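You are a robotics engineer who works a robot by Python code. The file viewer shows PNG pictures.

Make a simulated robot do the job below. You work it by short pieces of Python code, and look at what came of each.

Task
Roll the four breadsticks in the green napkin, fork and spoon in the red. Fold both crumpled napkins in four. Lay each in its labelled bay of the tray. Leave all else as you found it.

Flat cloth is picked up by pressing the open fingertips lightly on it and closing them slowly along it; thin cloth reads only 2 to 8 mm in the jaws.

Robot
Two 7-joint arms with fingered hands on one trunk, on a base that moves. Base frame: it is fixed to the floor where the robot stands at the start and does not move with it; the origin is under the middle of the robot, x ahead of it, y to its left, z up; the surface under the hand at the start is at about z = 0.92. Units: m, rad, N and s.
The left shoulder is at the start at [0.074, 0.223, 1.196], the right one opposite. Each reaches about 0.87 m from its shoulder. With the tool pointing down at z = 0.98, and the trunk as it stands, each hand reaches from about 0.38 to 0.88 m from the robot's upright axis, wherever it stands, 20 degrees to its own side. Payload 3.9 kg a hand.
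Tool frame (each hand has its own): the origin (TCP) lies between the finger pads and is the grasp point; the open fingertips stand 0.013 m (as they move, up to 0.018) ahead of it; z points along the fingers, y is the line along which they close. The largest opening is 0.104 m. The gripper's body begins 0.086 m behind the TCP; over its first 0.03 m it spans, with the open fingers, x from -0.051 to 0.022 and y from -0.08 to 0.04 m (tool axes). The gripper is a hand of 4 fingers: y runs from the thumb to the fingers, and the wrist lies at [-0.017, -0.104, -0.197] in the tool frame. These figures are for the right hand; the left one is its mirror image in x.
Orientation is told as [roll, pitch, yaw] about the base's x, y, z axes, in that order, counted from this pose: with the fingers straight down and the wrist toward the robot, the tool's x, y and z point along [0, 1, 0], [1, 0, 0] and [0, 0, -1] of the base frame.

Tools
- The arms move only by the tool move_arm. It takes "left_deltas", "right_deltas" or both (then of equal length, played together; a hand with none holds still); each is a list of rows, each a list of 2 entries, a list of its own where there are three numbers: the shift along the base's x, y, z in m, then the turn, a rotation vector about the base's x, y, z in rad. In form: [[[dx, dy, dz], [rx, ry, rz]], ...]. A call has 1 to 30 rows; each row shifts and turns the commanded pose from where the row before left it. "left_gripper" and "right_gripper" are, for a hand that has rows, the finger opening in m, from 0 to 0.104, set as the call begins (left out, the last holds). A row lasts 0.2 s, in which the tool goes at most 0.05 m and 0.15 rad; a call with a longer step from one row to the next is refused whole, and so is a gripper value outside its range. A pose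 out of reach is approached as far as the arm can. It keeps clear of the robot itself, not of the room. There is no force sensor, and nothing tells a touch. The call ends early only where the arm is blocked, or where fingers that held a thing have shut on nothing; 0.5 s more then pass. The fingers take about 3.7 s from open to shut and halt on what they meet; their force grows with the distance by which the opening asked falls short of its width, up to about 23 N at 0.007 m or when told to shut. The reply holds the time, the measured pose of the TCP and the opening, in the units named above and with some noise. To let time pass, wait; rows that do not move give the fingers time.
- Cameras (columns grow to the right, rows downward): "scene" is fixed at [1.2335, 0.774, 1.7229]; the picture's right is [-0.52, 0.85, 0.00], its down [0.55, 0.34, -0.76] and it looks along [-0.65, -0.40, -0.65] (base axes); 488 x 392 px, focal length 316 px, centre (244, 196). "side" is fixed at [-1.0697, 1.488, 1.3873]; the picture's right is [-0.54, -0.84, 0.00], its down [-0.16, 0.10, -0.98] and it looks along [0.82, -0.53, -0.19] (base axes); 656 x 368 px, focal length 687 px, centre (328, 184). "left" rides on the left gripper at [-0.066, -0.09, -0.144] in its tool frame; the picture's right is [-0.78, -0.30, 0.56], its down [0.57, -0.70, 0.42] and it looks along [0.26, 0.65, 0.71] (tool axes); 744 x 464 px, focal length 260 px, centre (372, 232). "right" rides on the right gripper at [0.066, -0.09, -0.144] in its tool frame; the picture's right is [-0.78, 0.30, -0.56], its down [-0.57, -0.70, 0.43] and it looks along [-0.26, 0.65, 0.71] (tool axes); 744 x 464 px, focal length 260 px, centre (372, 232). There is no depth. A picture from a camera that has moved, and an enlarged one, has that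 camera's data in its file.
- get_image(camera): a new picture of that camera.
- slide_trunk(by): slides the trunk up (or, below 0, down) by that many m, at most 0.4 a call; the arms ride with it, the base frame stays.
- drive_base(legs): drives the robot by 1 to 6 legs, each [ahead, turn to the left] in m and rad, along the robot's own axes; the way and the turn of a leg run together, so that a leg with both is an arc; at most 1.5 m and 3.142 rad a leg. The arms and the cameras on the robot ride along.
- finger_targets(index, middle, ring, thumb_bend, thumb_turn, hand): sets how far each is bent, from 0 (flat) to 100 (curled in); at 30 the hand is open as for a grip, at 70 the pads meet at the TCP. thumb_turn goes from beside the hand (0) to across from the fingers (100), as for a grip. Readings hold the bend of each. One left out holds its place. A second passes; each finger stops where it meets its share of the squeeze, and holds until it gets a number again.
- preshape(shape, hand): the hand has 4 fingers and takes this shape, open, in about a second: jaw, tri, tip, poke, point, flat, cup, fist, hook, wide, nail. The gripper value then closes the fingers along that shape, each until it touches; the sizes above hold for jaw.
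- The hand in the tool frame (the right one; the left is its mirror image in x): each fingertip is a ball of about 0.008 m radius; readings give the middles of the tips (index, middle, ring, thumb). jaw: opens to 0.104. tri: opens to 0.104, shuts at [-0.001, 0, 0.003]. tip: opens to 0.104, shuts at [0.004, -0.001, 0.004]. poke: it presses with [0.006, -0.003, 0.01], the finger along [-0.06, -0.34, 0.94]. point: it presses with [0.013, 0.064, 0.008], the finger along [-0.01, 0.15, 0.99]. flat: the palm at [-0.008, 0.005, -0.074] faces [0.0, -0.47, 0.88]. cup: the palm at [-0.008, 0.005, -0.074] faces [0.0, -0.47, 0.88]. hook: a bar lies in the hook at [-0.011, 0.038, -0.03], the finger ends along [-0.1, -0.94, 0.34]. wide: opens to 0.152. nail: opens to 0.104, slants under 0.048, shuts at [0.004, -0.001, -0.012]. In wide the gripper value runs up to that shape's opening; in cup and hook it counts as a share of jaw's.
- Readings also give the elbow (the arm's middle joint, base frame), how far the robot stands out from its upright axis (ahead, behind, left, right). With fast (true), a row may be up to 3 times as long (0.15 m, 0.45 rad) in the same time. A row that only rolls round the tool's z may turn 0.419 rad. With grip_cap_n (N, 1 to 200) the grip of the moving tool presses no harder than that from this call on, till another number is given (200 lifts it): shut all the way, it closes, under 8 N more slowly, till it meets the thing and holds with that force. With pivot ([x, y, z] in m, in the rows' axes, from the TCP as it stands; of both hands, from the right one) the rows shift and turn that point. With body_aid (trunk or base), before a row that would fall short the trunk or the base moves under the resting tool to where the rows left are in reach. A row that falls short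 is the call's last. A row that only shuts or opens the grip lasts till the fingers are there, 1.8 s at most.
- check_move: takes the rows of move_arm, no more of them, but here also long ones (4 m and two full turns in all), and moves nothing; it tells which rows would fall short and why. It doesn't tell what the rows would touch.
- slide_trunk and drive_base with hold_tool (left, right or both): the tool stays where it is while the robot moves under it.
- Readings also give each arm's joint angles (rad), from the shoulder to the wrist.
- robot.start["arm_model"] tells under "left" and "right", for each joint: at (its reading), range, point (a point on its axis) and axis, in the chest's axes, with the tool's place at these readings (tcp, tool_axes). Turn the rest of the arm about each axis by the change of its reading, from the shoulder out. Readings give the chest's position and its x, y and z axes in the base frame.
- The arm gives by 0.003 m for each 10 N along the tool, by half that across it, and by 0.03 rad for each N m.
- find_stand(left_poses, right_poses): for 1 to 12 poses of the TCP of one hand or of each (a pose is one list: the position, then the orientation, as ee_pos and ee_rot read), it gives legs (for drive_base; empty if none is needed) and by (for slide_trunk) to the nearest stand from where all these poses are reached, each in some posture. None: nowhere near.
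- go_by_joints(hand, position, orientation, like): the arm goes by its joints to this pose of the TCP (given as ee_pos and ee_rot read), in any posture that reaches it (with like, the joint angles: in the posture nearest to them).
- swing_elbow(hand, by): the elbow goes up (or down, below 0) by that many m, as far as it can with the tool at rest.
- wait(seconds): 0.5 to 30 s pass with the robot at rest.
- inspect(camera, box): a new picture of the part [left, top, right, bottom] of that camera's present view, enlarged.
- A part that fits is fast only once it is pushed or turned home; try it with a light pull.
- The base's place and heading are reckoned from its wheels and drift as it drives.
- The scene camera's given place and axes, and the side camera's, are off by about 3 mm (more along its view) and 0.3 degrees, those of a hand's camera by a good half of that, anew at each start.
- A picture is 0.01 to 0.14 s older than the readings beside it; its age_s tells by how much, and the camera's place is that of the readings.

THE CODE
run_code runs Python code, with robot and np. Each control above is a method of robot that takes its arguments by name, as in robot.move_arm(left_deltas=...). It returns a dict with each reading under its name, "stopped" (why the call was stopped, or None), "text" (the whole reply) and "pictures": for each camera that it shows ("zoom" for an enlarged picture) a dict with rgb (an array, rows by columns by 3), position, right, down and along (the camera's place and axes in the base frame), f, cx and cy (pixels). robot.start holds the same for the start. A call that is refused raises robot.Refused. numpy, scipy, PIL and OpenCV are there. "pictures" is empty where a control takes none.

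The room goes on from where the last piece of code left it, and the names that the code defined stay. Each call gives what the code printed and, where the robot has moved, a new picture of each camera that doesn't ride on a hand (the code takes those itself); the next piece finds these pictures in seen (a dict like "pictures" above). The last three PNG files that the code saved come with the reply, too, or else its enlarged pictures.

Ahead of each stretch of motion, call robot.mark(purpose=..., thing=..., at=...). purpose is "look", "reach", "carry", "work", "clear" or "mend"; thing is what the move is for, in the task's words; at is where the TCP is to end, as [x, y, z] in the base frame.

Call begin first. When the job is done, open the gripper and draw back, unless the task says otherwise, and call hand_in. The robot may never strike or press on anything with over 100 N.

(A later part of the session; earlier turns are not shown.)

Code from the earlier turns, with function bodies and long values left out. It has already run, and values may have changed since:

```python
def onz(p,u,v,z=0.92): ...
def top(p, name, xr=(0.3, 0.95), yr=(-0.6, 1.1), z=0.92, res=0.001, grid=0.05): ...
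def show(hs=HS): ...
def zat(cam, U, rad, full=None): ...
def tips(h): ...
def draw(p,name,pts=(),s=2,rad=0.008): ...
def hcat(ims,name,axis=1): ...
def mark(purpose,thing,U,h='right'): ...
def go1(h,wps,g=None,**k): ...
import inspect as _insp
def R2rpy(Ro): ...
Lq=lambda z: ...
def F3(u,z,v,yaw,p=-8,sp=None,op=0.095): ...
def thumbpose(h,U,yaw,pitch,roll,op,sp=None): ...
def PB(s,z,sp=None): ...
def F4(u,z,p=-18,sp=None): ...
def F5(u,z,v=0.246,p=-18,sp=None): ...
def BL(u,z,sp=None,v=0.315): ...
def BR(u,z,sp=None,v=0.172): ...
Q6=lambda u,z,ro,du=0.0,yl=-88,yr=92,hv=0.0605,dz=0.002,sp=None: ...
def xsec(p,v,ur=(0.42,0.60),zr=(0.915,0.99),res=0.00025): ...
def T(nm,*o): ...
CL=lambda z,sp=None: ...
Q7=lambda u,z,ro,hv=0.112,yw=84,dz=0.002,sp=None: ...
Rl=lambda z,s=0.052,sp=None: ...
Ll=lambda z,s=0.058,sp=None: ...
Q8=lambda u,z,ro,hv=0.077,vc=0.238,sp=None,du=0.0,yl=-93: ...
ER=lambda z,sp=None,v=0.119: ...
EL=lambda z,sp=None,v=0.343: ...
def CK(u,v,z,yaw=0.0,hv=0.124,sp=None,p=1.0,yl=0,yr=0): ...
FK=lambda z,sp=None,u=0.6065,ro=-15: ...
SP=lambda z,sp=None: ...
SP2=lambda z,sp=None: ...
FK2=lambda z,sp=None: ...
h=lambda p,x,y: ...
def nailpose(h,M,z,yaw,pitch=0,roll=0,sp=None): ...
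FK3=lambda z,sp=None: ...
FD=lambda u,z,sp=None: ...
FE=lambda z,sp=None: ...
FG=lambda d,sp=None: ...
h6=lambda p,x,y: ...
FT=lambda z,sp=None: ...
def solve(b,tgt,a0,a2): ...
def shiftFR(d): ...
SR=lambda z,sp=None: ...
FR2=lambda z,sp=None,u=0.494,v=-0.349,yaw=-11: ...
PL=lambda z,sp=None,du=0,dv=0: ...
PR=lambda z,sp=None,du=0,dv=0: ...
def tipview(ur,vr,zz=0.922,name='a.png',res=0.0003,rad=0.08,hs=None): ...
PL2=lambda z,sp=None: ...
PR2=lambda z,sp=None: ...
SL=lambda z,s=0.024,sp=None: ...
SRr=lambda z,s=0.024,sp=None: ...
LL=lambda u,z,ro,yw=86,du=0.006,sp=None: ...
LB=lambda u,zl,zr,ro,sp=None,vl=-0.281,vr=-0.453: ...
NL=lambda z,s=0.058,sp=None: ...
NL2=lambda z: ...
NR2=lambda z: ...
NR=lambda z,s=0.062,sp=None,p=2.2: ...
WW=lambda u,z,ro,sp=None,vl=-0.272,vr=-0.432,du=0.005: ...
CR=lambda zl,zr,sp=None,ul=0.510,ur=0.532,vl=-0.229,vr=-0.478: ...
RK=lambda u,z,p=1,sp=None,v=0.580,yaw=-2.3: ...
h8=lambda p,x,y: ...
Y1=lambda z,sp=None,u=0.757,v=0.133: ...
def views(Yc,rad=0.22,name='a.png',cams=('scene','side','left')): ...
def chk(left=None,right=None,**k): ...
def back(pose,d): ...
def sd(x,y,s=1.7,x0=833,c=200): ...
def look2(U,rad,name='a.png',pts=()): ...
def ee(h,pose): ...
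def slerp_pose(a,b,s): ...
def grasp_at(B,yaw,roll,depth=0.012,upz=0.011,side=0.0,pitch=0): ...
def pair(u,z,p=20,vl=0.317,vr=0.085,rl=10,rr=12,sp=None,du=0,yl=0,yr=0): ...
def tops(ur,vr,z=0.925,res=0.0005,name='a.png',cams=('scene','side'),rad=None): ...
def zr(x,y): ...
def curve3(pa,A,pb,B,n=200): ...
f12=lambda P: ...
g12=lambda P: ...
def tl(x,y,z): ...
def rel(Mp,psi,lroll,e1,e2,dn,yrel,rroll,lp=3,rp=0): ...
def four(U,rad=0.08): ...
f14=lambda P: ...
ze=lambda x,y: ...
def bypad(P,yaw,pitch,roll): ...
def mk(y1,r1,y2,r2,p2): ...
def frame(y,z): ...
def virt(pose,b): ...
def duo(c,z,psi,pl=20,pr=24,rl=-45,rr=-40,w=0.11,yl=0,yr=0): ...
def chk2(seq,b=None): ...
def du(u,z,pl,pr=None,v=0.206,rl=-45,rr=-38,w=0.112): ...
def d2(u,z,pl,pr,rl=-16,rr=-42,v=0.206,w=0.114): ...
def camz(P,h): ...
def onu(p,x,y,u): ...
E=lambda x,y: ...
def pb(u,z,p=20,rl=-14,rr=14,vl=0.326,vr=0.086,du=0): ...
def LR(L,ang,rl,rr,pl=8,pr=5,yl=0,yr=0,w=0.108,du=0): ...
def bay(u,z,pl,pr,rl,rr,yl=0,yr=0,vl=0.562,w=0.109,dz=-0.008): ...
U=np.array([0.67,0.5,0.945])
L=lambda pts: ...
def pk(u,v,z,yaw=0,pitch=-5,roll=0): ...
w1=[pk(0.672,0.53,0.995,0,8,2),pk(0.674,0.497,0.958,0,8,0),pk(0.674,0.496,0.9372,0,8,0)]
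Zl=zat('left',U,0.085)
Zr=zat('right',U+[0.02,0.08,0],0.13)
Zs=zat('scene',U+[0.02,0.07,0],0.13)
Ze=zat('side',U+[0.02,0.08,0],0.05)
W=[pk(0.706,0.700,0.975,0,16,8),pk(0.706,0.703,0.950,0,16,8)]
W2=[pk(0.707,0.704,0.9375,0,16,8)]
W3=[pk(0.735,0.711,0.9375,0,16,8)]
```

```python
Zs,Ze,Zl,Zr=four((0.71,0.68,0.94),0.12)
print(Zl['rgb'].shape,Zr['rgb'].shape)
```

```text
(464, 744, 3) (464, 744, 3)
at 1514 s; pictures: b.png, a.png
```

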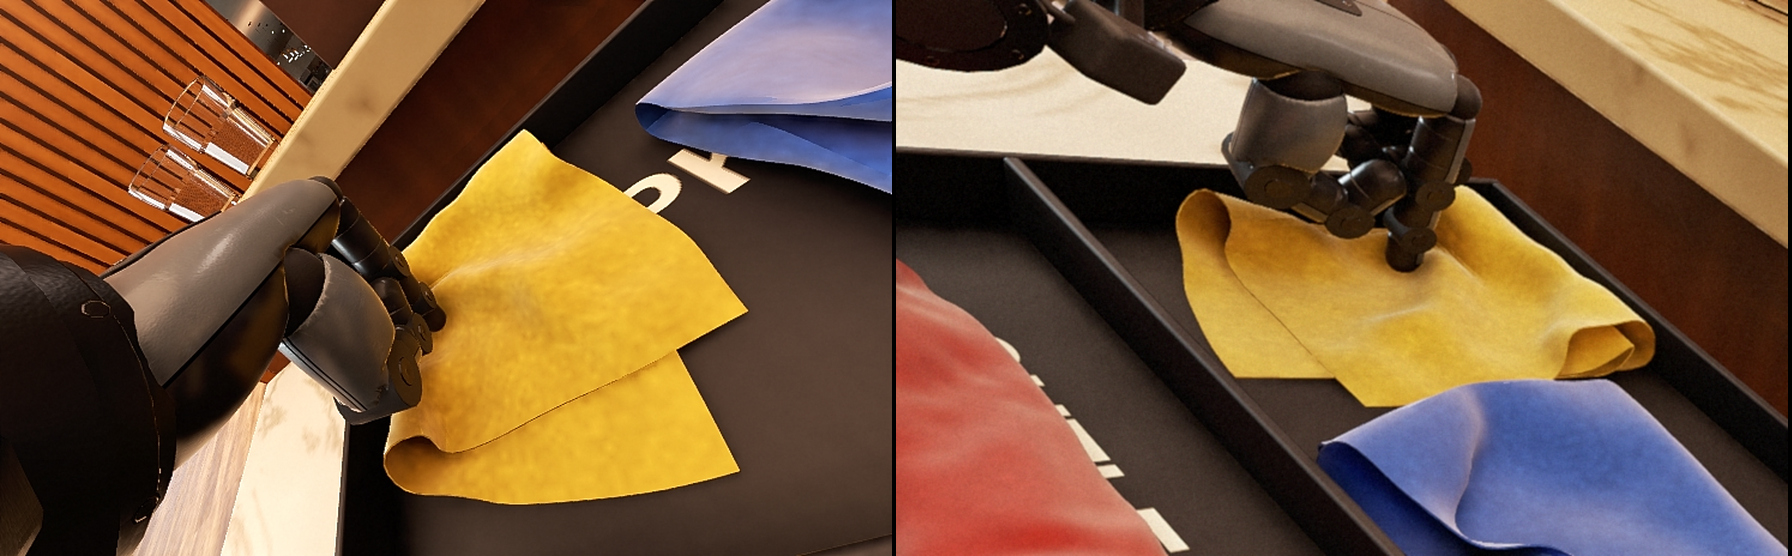

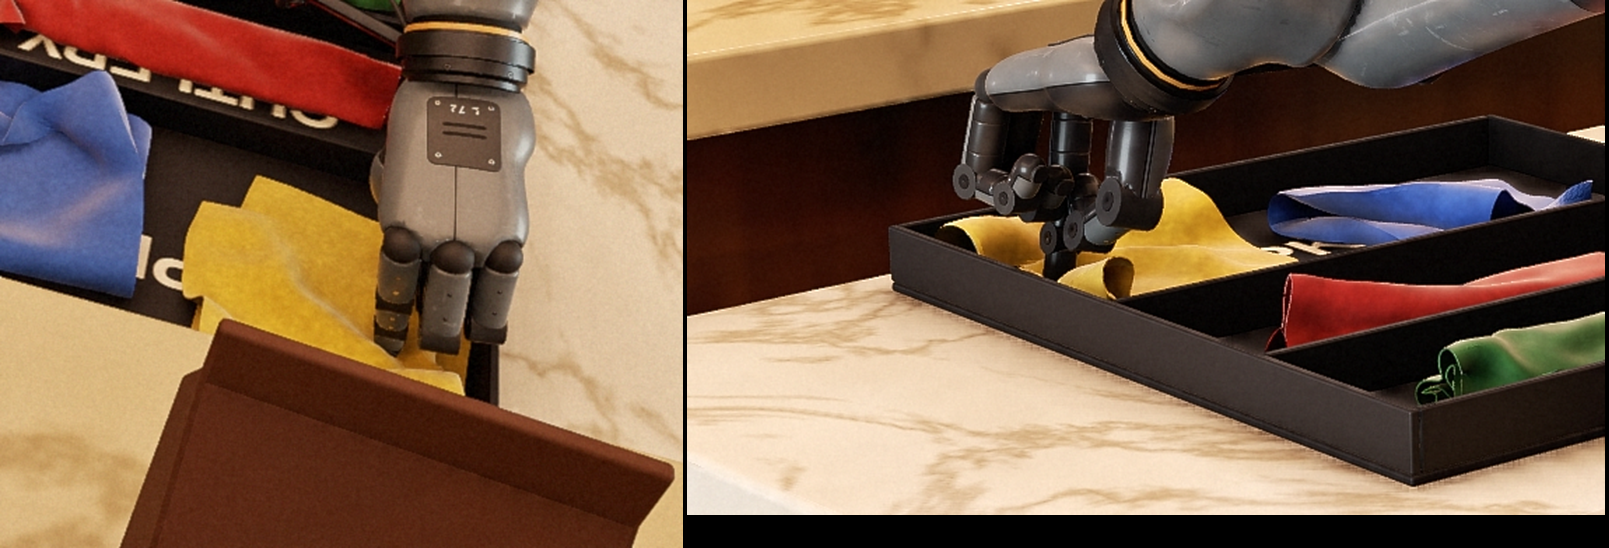

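```python
s=1.2
def L(x,y): return (Zl,x/s,y/s)
def R_(x,y): return (Zr,(x-896)/s,y/s)
T('top corner',L(747,311),R_(1369,407))
T('inner corner',L(739,470),R_(1234,377))
T('fold right',L(526,130),R_(1640,318))
T('left loop top',L(410,435),R_(1205,192))
print(onz(*L(747,311),0.932),onz(*L(739,470),0.928))
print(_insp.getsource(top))
a=top(Zl,None,(0.60,0.82),(0.55,0.77),0.932,0.0003,0.02)
b=top(Zr,None,(0.60,0.82),(0.55,0.77),0.932,0.0003,0.02)
hcat([a,b],'a.png')
```

```text
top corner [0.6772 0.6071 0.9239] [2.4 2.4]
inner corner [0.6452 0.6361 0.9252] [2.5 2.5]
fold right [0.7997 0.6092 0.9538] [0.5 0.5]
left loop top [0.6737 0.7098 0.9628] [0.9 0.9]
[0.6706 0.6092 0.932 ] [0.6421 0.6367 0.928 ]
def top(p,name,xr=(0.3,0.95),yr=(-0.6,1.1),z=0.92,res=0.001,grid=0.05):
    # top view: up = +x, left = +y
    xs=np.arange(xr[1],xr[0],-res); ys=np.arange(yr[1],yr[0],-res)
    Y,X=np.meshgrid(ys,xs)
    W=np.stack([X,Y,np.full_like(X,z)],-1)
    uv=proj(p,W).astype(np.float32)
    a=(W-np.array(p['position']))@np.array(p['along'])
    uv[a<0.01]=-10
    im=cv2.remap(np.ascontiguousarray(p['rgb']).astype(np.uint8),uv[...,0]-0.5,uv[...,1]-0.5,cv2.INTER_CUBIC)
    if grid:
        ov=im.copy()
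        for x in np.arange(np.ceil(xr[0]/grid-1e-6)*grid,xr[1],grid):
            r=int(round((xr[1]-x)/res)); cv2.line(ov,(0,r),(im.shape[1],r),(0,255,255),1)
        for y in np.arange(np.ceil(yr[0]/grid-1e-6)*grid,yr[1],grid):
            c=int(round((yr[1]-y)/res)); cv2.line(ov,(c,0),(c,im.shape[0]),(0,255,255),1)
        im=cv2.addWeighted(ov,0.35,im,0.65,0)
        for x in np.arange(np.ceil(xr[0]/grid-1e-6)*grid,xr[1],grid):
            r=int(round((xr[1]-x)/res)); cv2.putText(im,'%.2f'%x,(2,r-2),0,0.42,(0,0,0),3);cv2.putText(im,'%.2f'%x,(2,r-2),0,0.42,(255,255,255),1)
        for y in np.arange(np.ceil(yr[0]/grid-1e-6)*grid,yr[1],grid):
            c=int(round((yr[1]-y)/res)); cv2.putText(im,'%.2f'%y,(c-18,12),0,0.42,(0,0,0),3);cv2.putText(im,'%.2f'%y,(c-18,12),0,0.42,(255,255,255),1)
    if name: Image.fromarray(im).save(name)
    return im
at 1514 s; pictures: a.png
```

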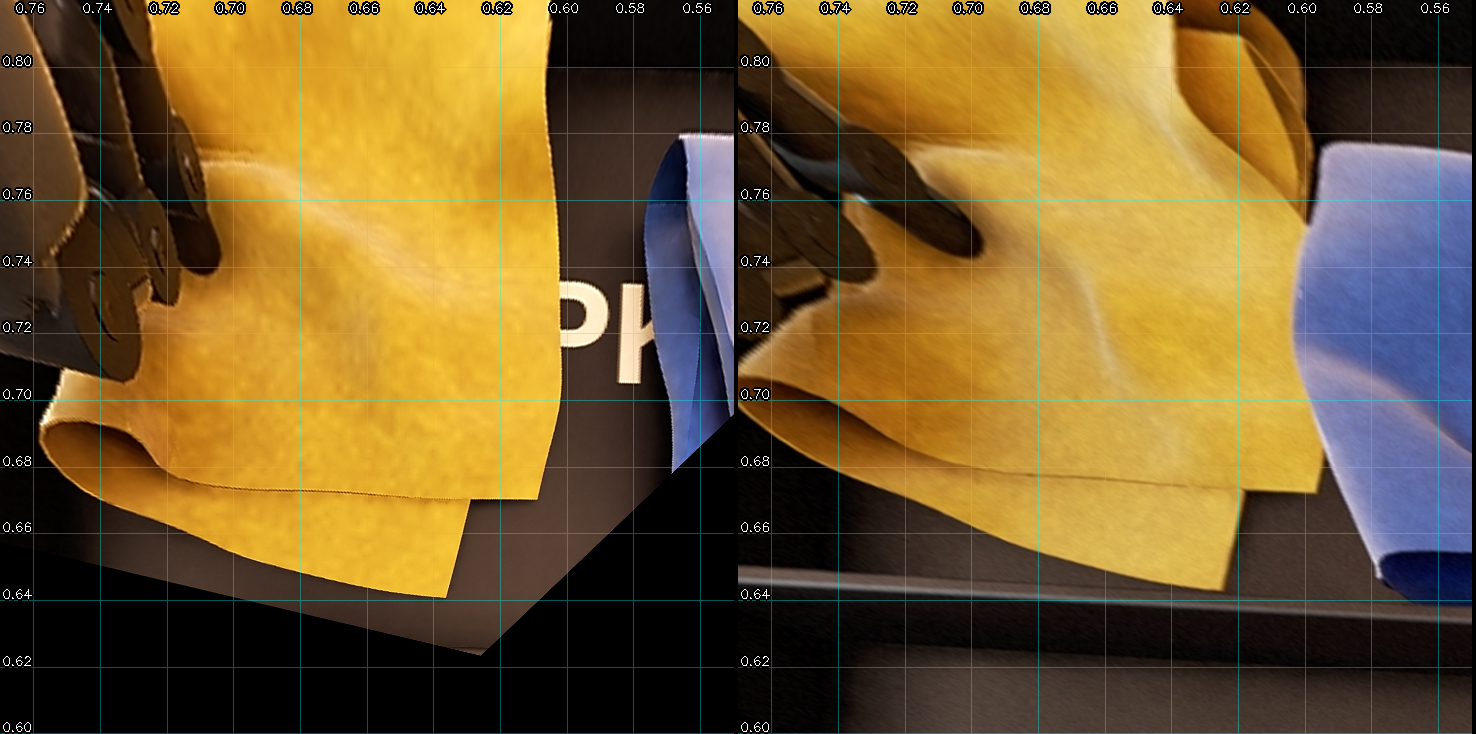

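```python
W=[pk(0.733,0.709,0.975,0,14,8),pk(0.685,0.665,0.985,0,2,4),pk(0.657,0.650,0.955,0,-3,2)]
print(chk(left=W))
mark('reach','yellow napkin',W[-1][0],'left')
go1('left',W)
Zs,Ze,Zl,Zr=four((0.69,0.67,0.94),0.11)
```

```text
every row is in reach
left fingertips at the last pose, as now bent (base frame): [[0.493, 0.779, 0.958], [0.488, 0.795, 1.008], [0.482, 0.812, 1.017], [0.492, 0.778, 1.001]]
left t=1515.8 [0.6612 0.6559 0.9569] [-0.  -2.8  2.3] err [-1.2 -0.1  0.3] w 0.0 bend [71.0, 93.0, 95.0, 100.0, 100.0] q [ 1.29  1.28 -1.46  1.34  1.48 -0.76  0.38] elb [0.23 0.67 1.23]
at 1516 s; pictures: scene, side, b.png, a.png
```

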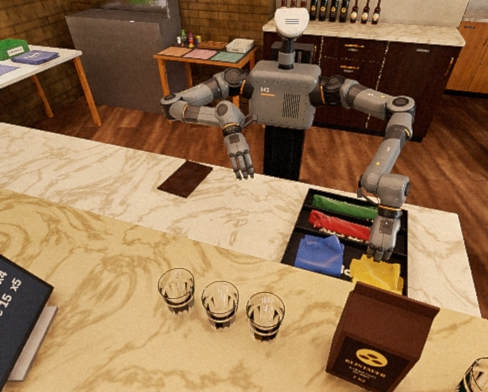

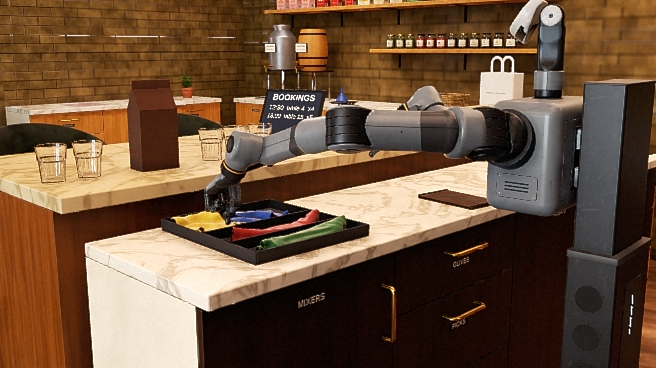

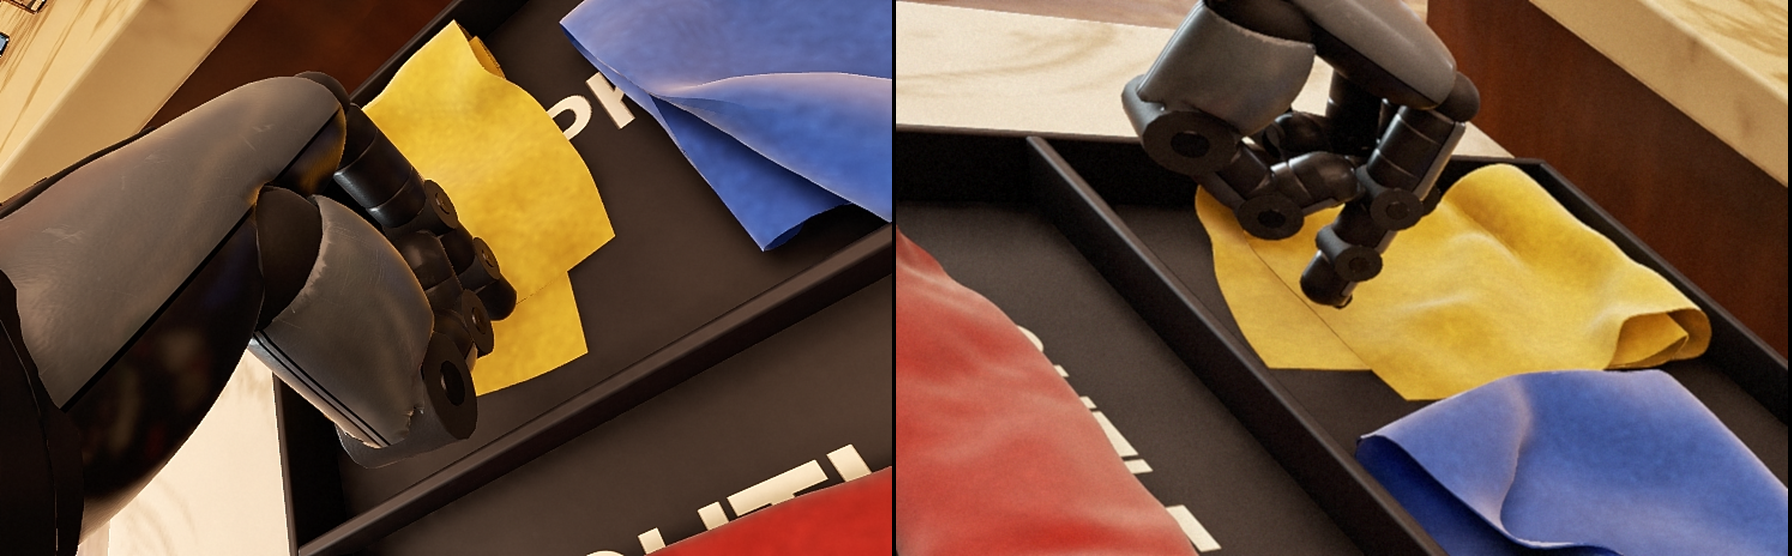

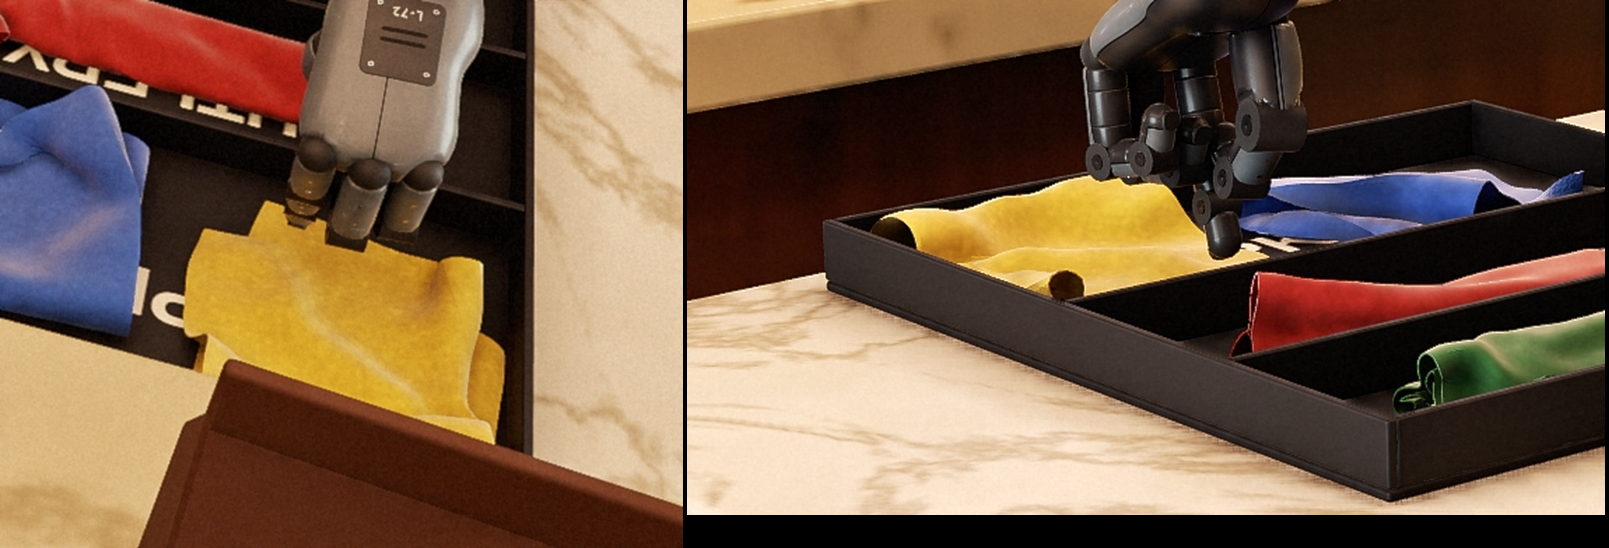

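```python
T('top corner',L(615,236),R_(1409,400))
T('inner corner',L(588,352),R_(1266,367))
T('cross',L(568,271),R_(1372,370))
T('tip',L(497,298),R_(1326,282))
print(tips('left'))
```

```text
top corner [0.6762 0.6072 0.9233] [3.4 3.4]
inner corner [0.6442 0.6358 0.9255] [3.1 3.1]
cross [0.6752 0.6289 0.9236] [3.5 3.5]
tip [0.6688 0.6486 0.9503] [4.1 4.1]
[[0.661  0.6489 0.9539]
 [0.659  0.6654 1.003 ]
 [0.6574 0.6838 1.0119]
 [0.6604 0.6487 0.9972]]
at 1516 s; pictures: none, as the robot has not moved
```

```python
W2=[pk(0.651,0.648,0.942,0,-3,2),pk(0.651,0.648,0.9345,0,-3,2)]
W3=[pk(0.668,0.629,0.9345,0,-3,2)]
mark('work','yellow napkin',W3[-1][0],'left')
go1('left',W2,v=0.008)
go1('left',W3,v=0.005)
Zs,Ze,Zl,Zr=four((0.69,0.66,0.94),0.10)
```

```text
left t=1517.0 [0.6554 0.6535 0.9405] [ 0.  -2.7  2.1] err [-1.  -0.5  4.4] w 0.0 bend [71.0, 93.0, 95.0, 100.0, 100.0] q [ 1.26  1.29 -1.46  1.36  1.45 -0.72  0.41] elb [0.22 0.67 1.23]
left t=1518.7 [0.6711 0.6354 0.9395] [ 0.1 -2.9  2.1] err [-2.3  0.5  3.4] w 0.0 bend [73.0, 93.0, 95.0, 100.0, 100.0] q [ 1.27  1.22 -1.46  1.31  1.44 -0.74  0.42] elb [0.24 0.66 1.22]
at 1519 s; pictures: scene, side, b.png, a.png
```

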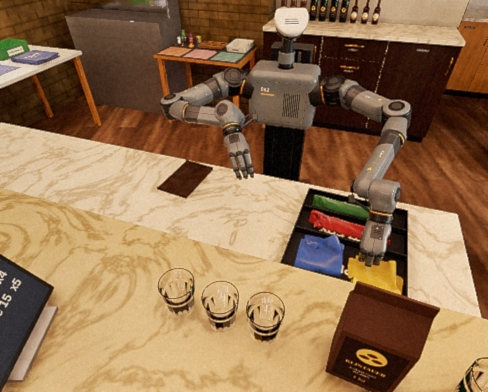

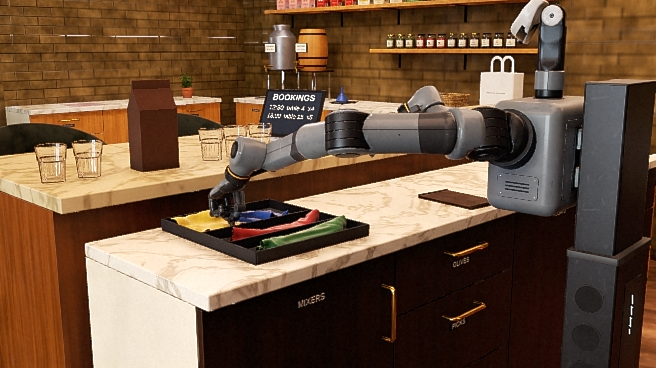

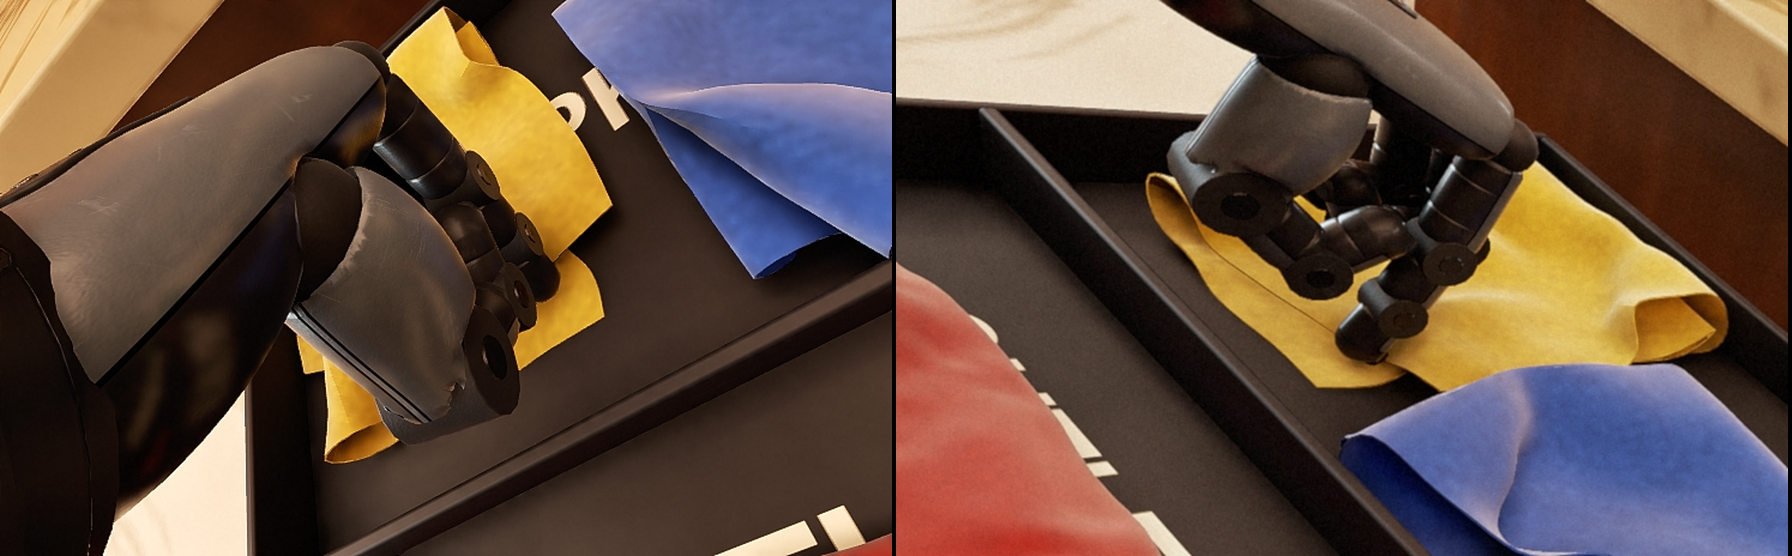

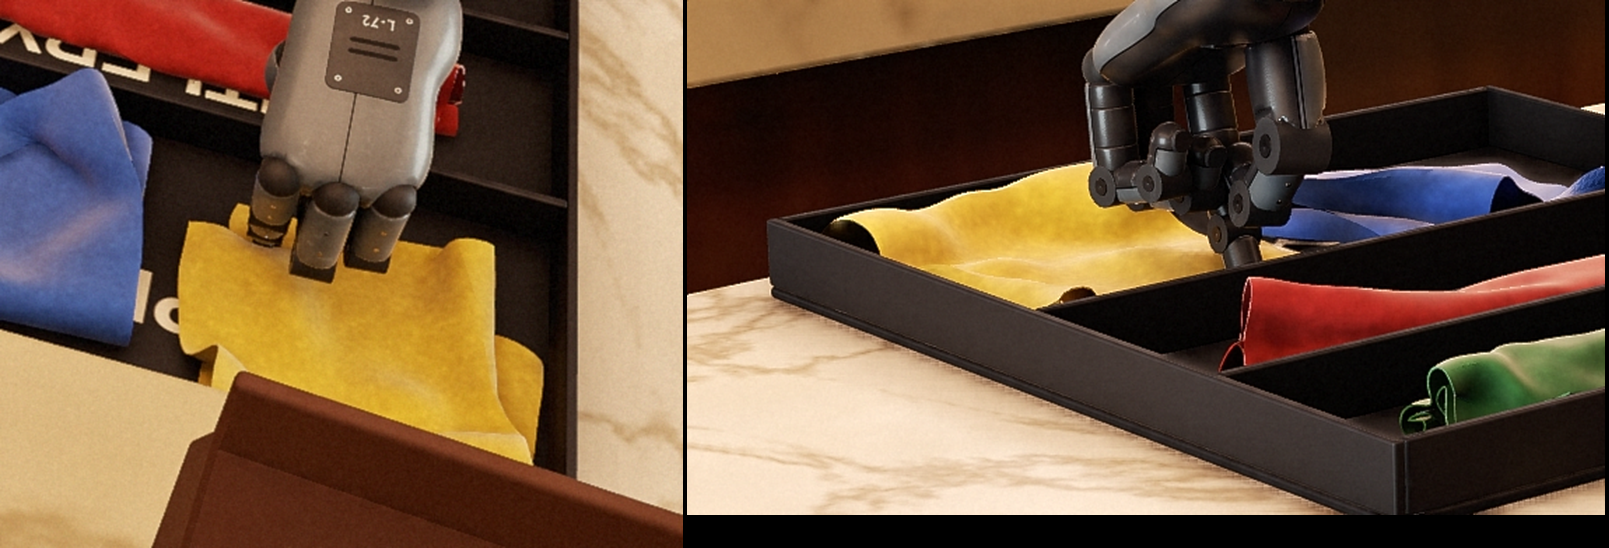

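```python
print(onz(*L(612,205),0.932),onz(*L(605,315),0.928),onz(*L(327,462),0.945),onz(*L(305,372),0.93))
T('inner corner',L(605,315),R_(1314,386))
T('left loop',L(327,460),R_(1150,176))
a=top(Zl,None,(0.60,0.82),(0.55,0.77),0.930,0.0003,0.02)
b=top(Zs,None,(0.60,0.82),(0.55,0.77),0.932,0.0003,0.02)
hcat([a,b],'a.png')
```

```text
[0.6797 0.5962 0.932 ] [0.6516 0.6163 0.928 ] [0.654  0.7257 0.945 ] [0.7014 0.7502 0.93  ]
inner corner [0.6554 0.6165 0.9256] [2.8 2.8]
left loop [0.656  0.7174 0.9499] [4.4 4.4]
at 1519 s; pictures: a.png
```

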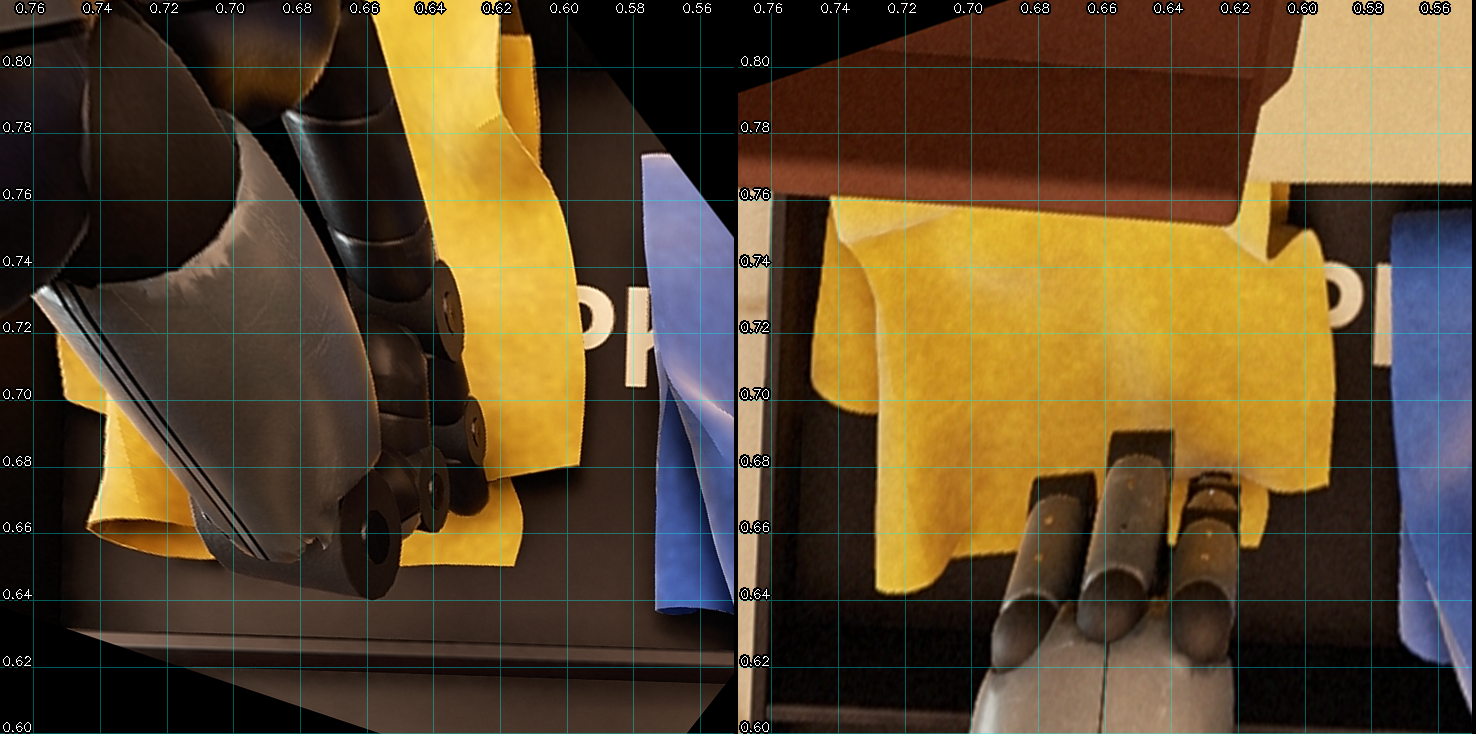

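```python
W=[pk(0.666,0.630,0.955,0,-3,2),pk(0.664,0.675,0.975,0,2,6),pk(0.663,0.712,0.968,0,5,8)]
W2=[pk(0.663,0.713,0.945,0,5,8),pk(0.663,0.713,0.9365,0,5,8)]
W3=[pk(0.695,0.724,0.9372,0,7,9)]
print(chk(left=W+W2+W3))
mark('work','yellow napkin',W3[-1][0],'left')
go1('left',W)
go1('left',W2,v=0.010)
Zs,Ze,Zl,Zr=four((0.69,0.69,0.94),0.10)
```

```text
every row is in reach
left fingertips at the last pose, as now bent (base frame): [[0.511, 0.86, 0.942], [0.502, 0.868, 0.992], [0.494, 0.884, 1.002], [0.508, 0.853, 0.983]]
left t=1519.8 [0.6667 0.7182 0.9705] [0.1 5.2 8.1] err [-1.4  0.5 -0.5] w 0.0 bend [71.0, 93.0, 95.0, 100.0, 100.0] q [ 1.25  1.36 -1.47  1.34  1.36 -0.6   0.37] elb [0.21 0.68 1.23]
left t=1521.3 [0.6672 0.7177 0.9422] [0.1 5.2 8.1] err [-0.9 -1.   2.7] w 0.0 bend [71.0, 93.0, 95.0, 100.0, 100.0] q [ 1.2   1.32 -1.48  1.3   1.32 -0.55  0.4 ] elb [0.21 0.68 1.22]
at 1521 s; pictures: scene, side, b.png, a.png
```

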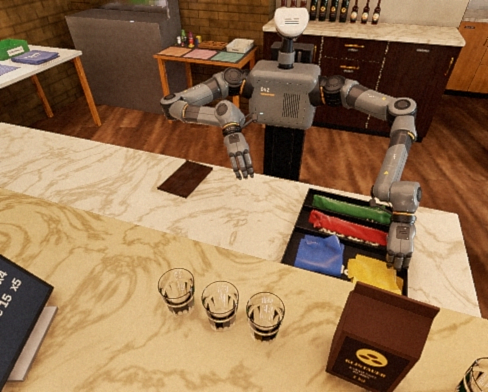

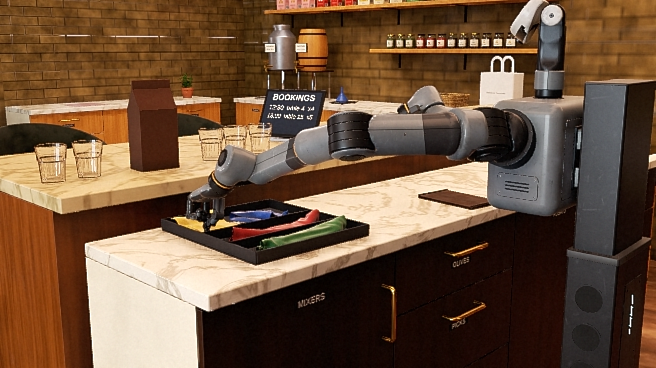

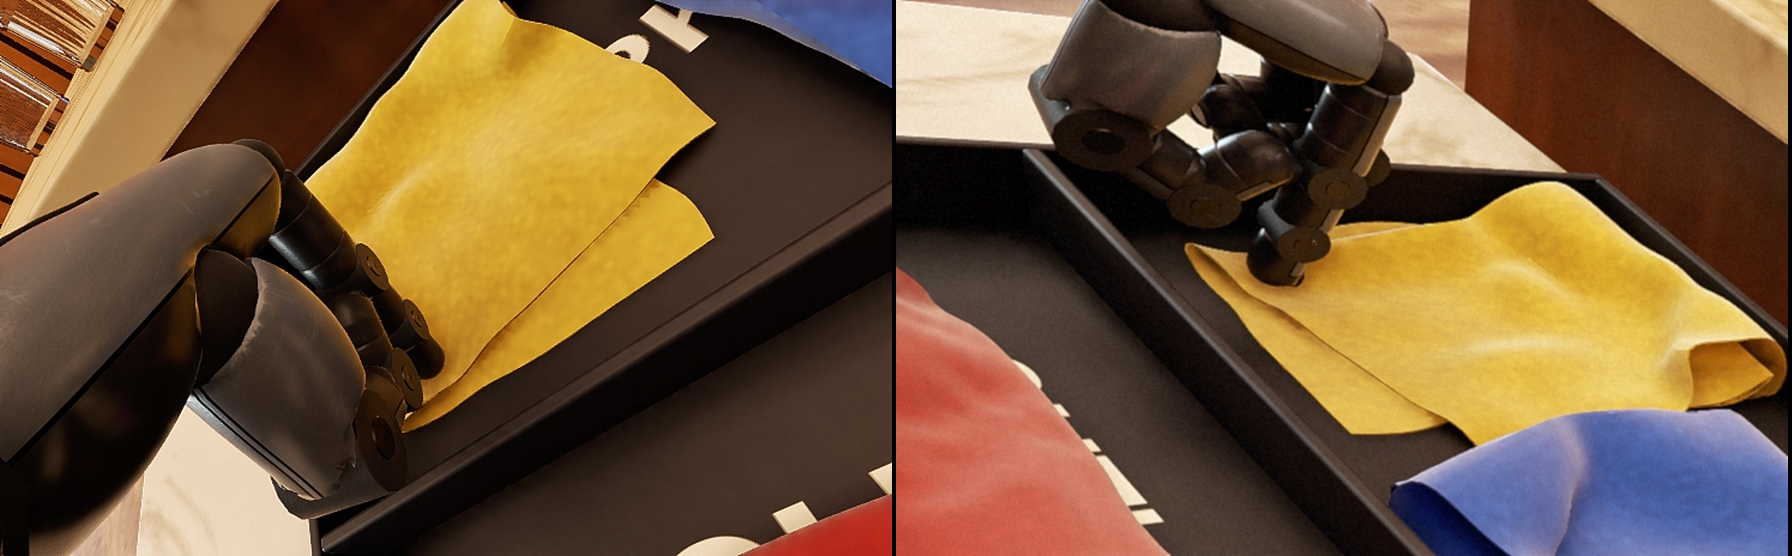

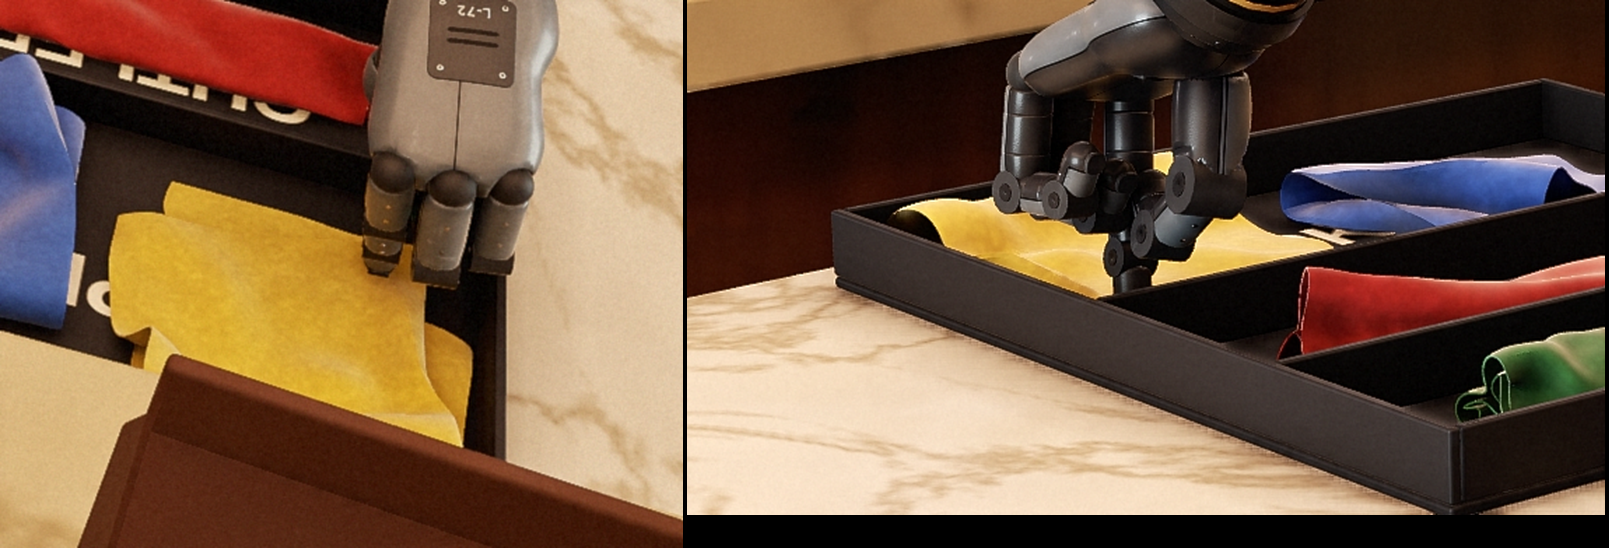

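```python
go1('left',W3,v=0.005)
Zs,Ze,Zl,Zr=four((0.70,0.68,0.94),0.11)
```

```text
left t=1523.2 [0.6976 0.7281 0.9435] [-0.   7.   8.8] err [-2.3 -1.5  3.1] w 0.0 bend [71.0, 93.0, 95.0, 100.0, 100.0] q [ 1.21  1.2  -1.45  1.1   1.4  -0.54  0.27] elb [0.24 0.66 1.21]
at 1523 s; pictures: scene, side, b.png, a.png
```

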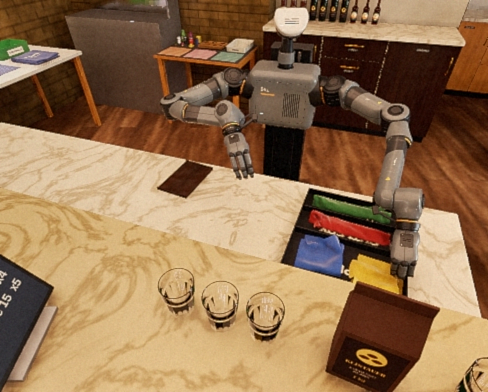

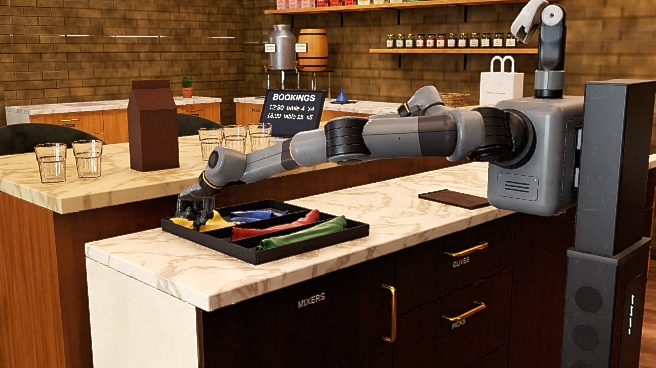

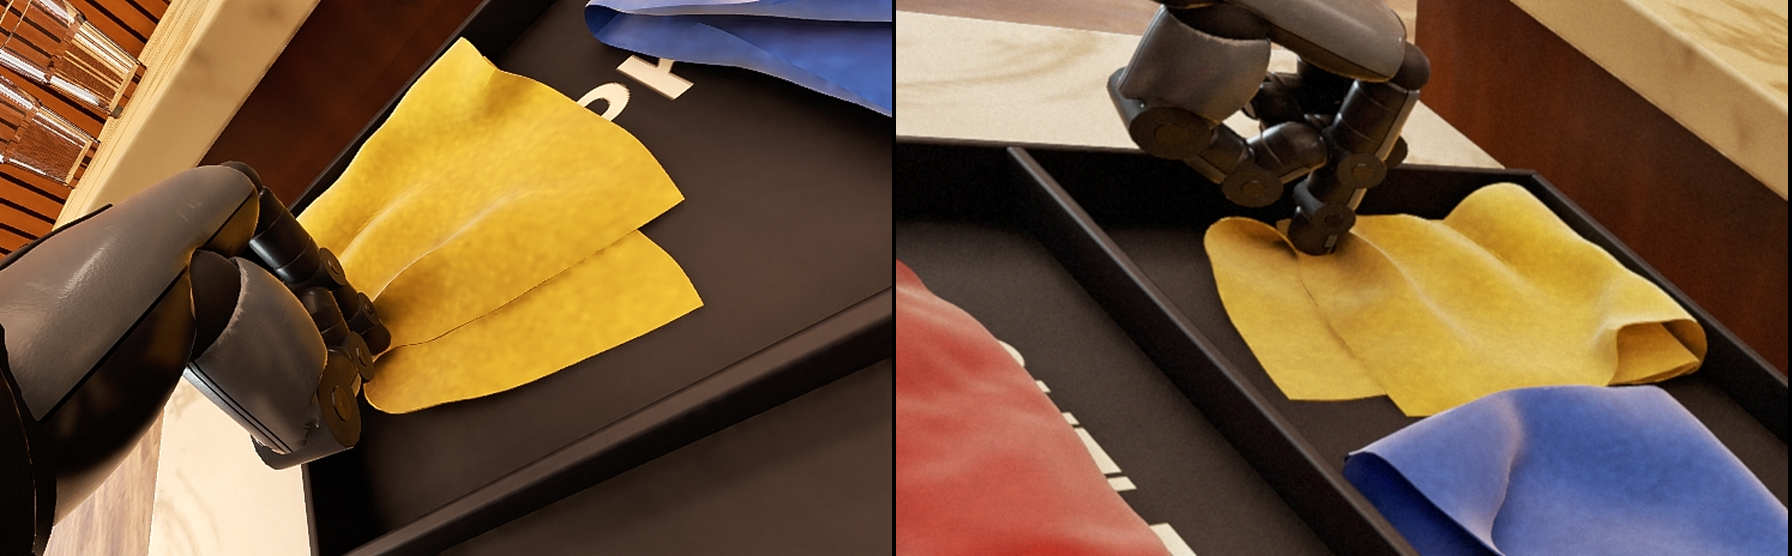

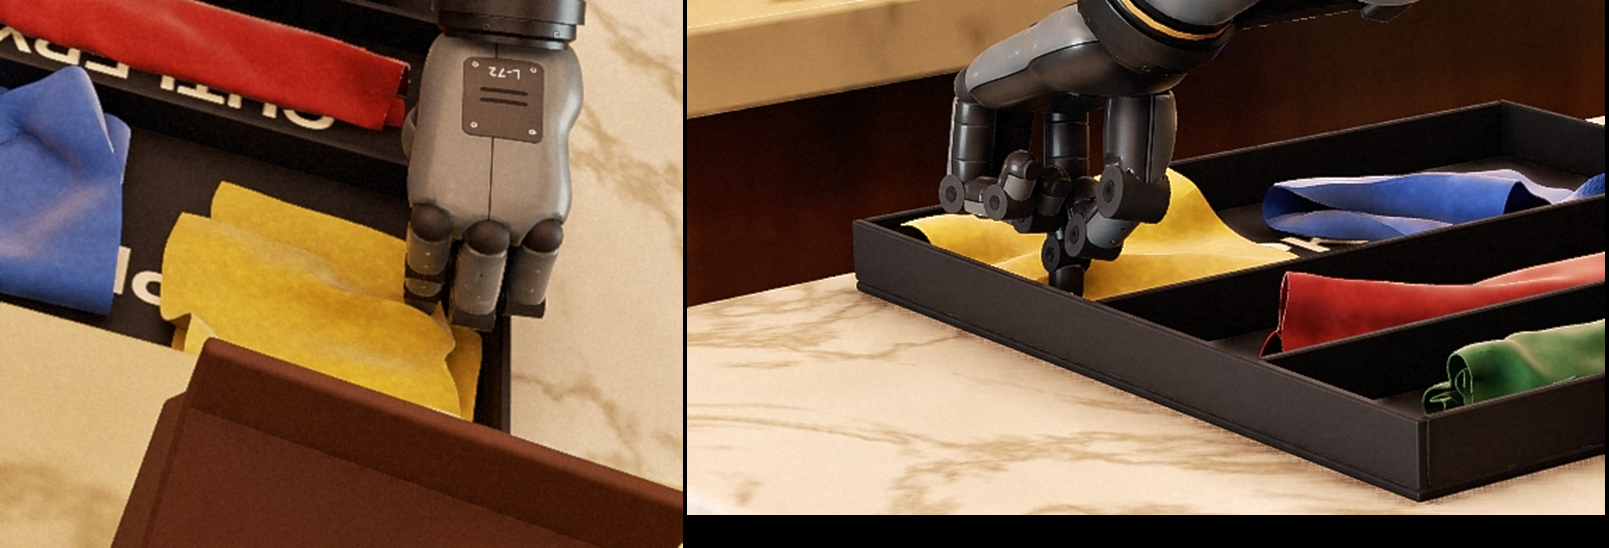

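```python
W=[pk(0.693,0.721,0.962,0,6,8),pk(0.672,0.695,0.968,0,1,4),pk(0.659,0.680,0.950,0,-3,2)]
mark('reach','yellow napkin',W[-1][0],'left')
go1('left',W,v=0.025)
Zs,Ze,Zl,Zr=four((0.70,0.68,0.94),0.11)
a=top(Zl,None,(0.60,0.82),(0.55,0.77),0.930,0.0003,0.02)
b=top(Zs,None,(0.60,0.82),(0.55,0.77),0.932,0.0003,0.02)
hcat([a,b],'c.png')
```

```text
left t=1524.5 [0.6628 0.6855 0.9512] [ 0.1 -2.7  2.1] err [-1.6 -0.4 -0.4] w 0.0 bend [71.0, 93.0, 95.0, 100.0, 100.0] q [ 1.27  1.26 -1.44  1.24  1.57 -0.75  0.25] elb [0.23 0.67 1.22]
at 1524 s; pictures: scene, side, b.png, a.png, c.png
```

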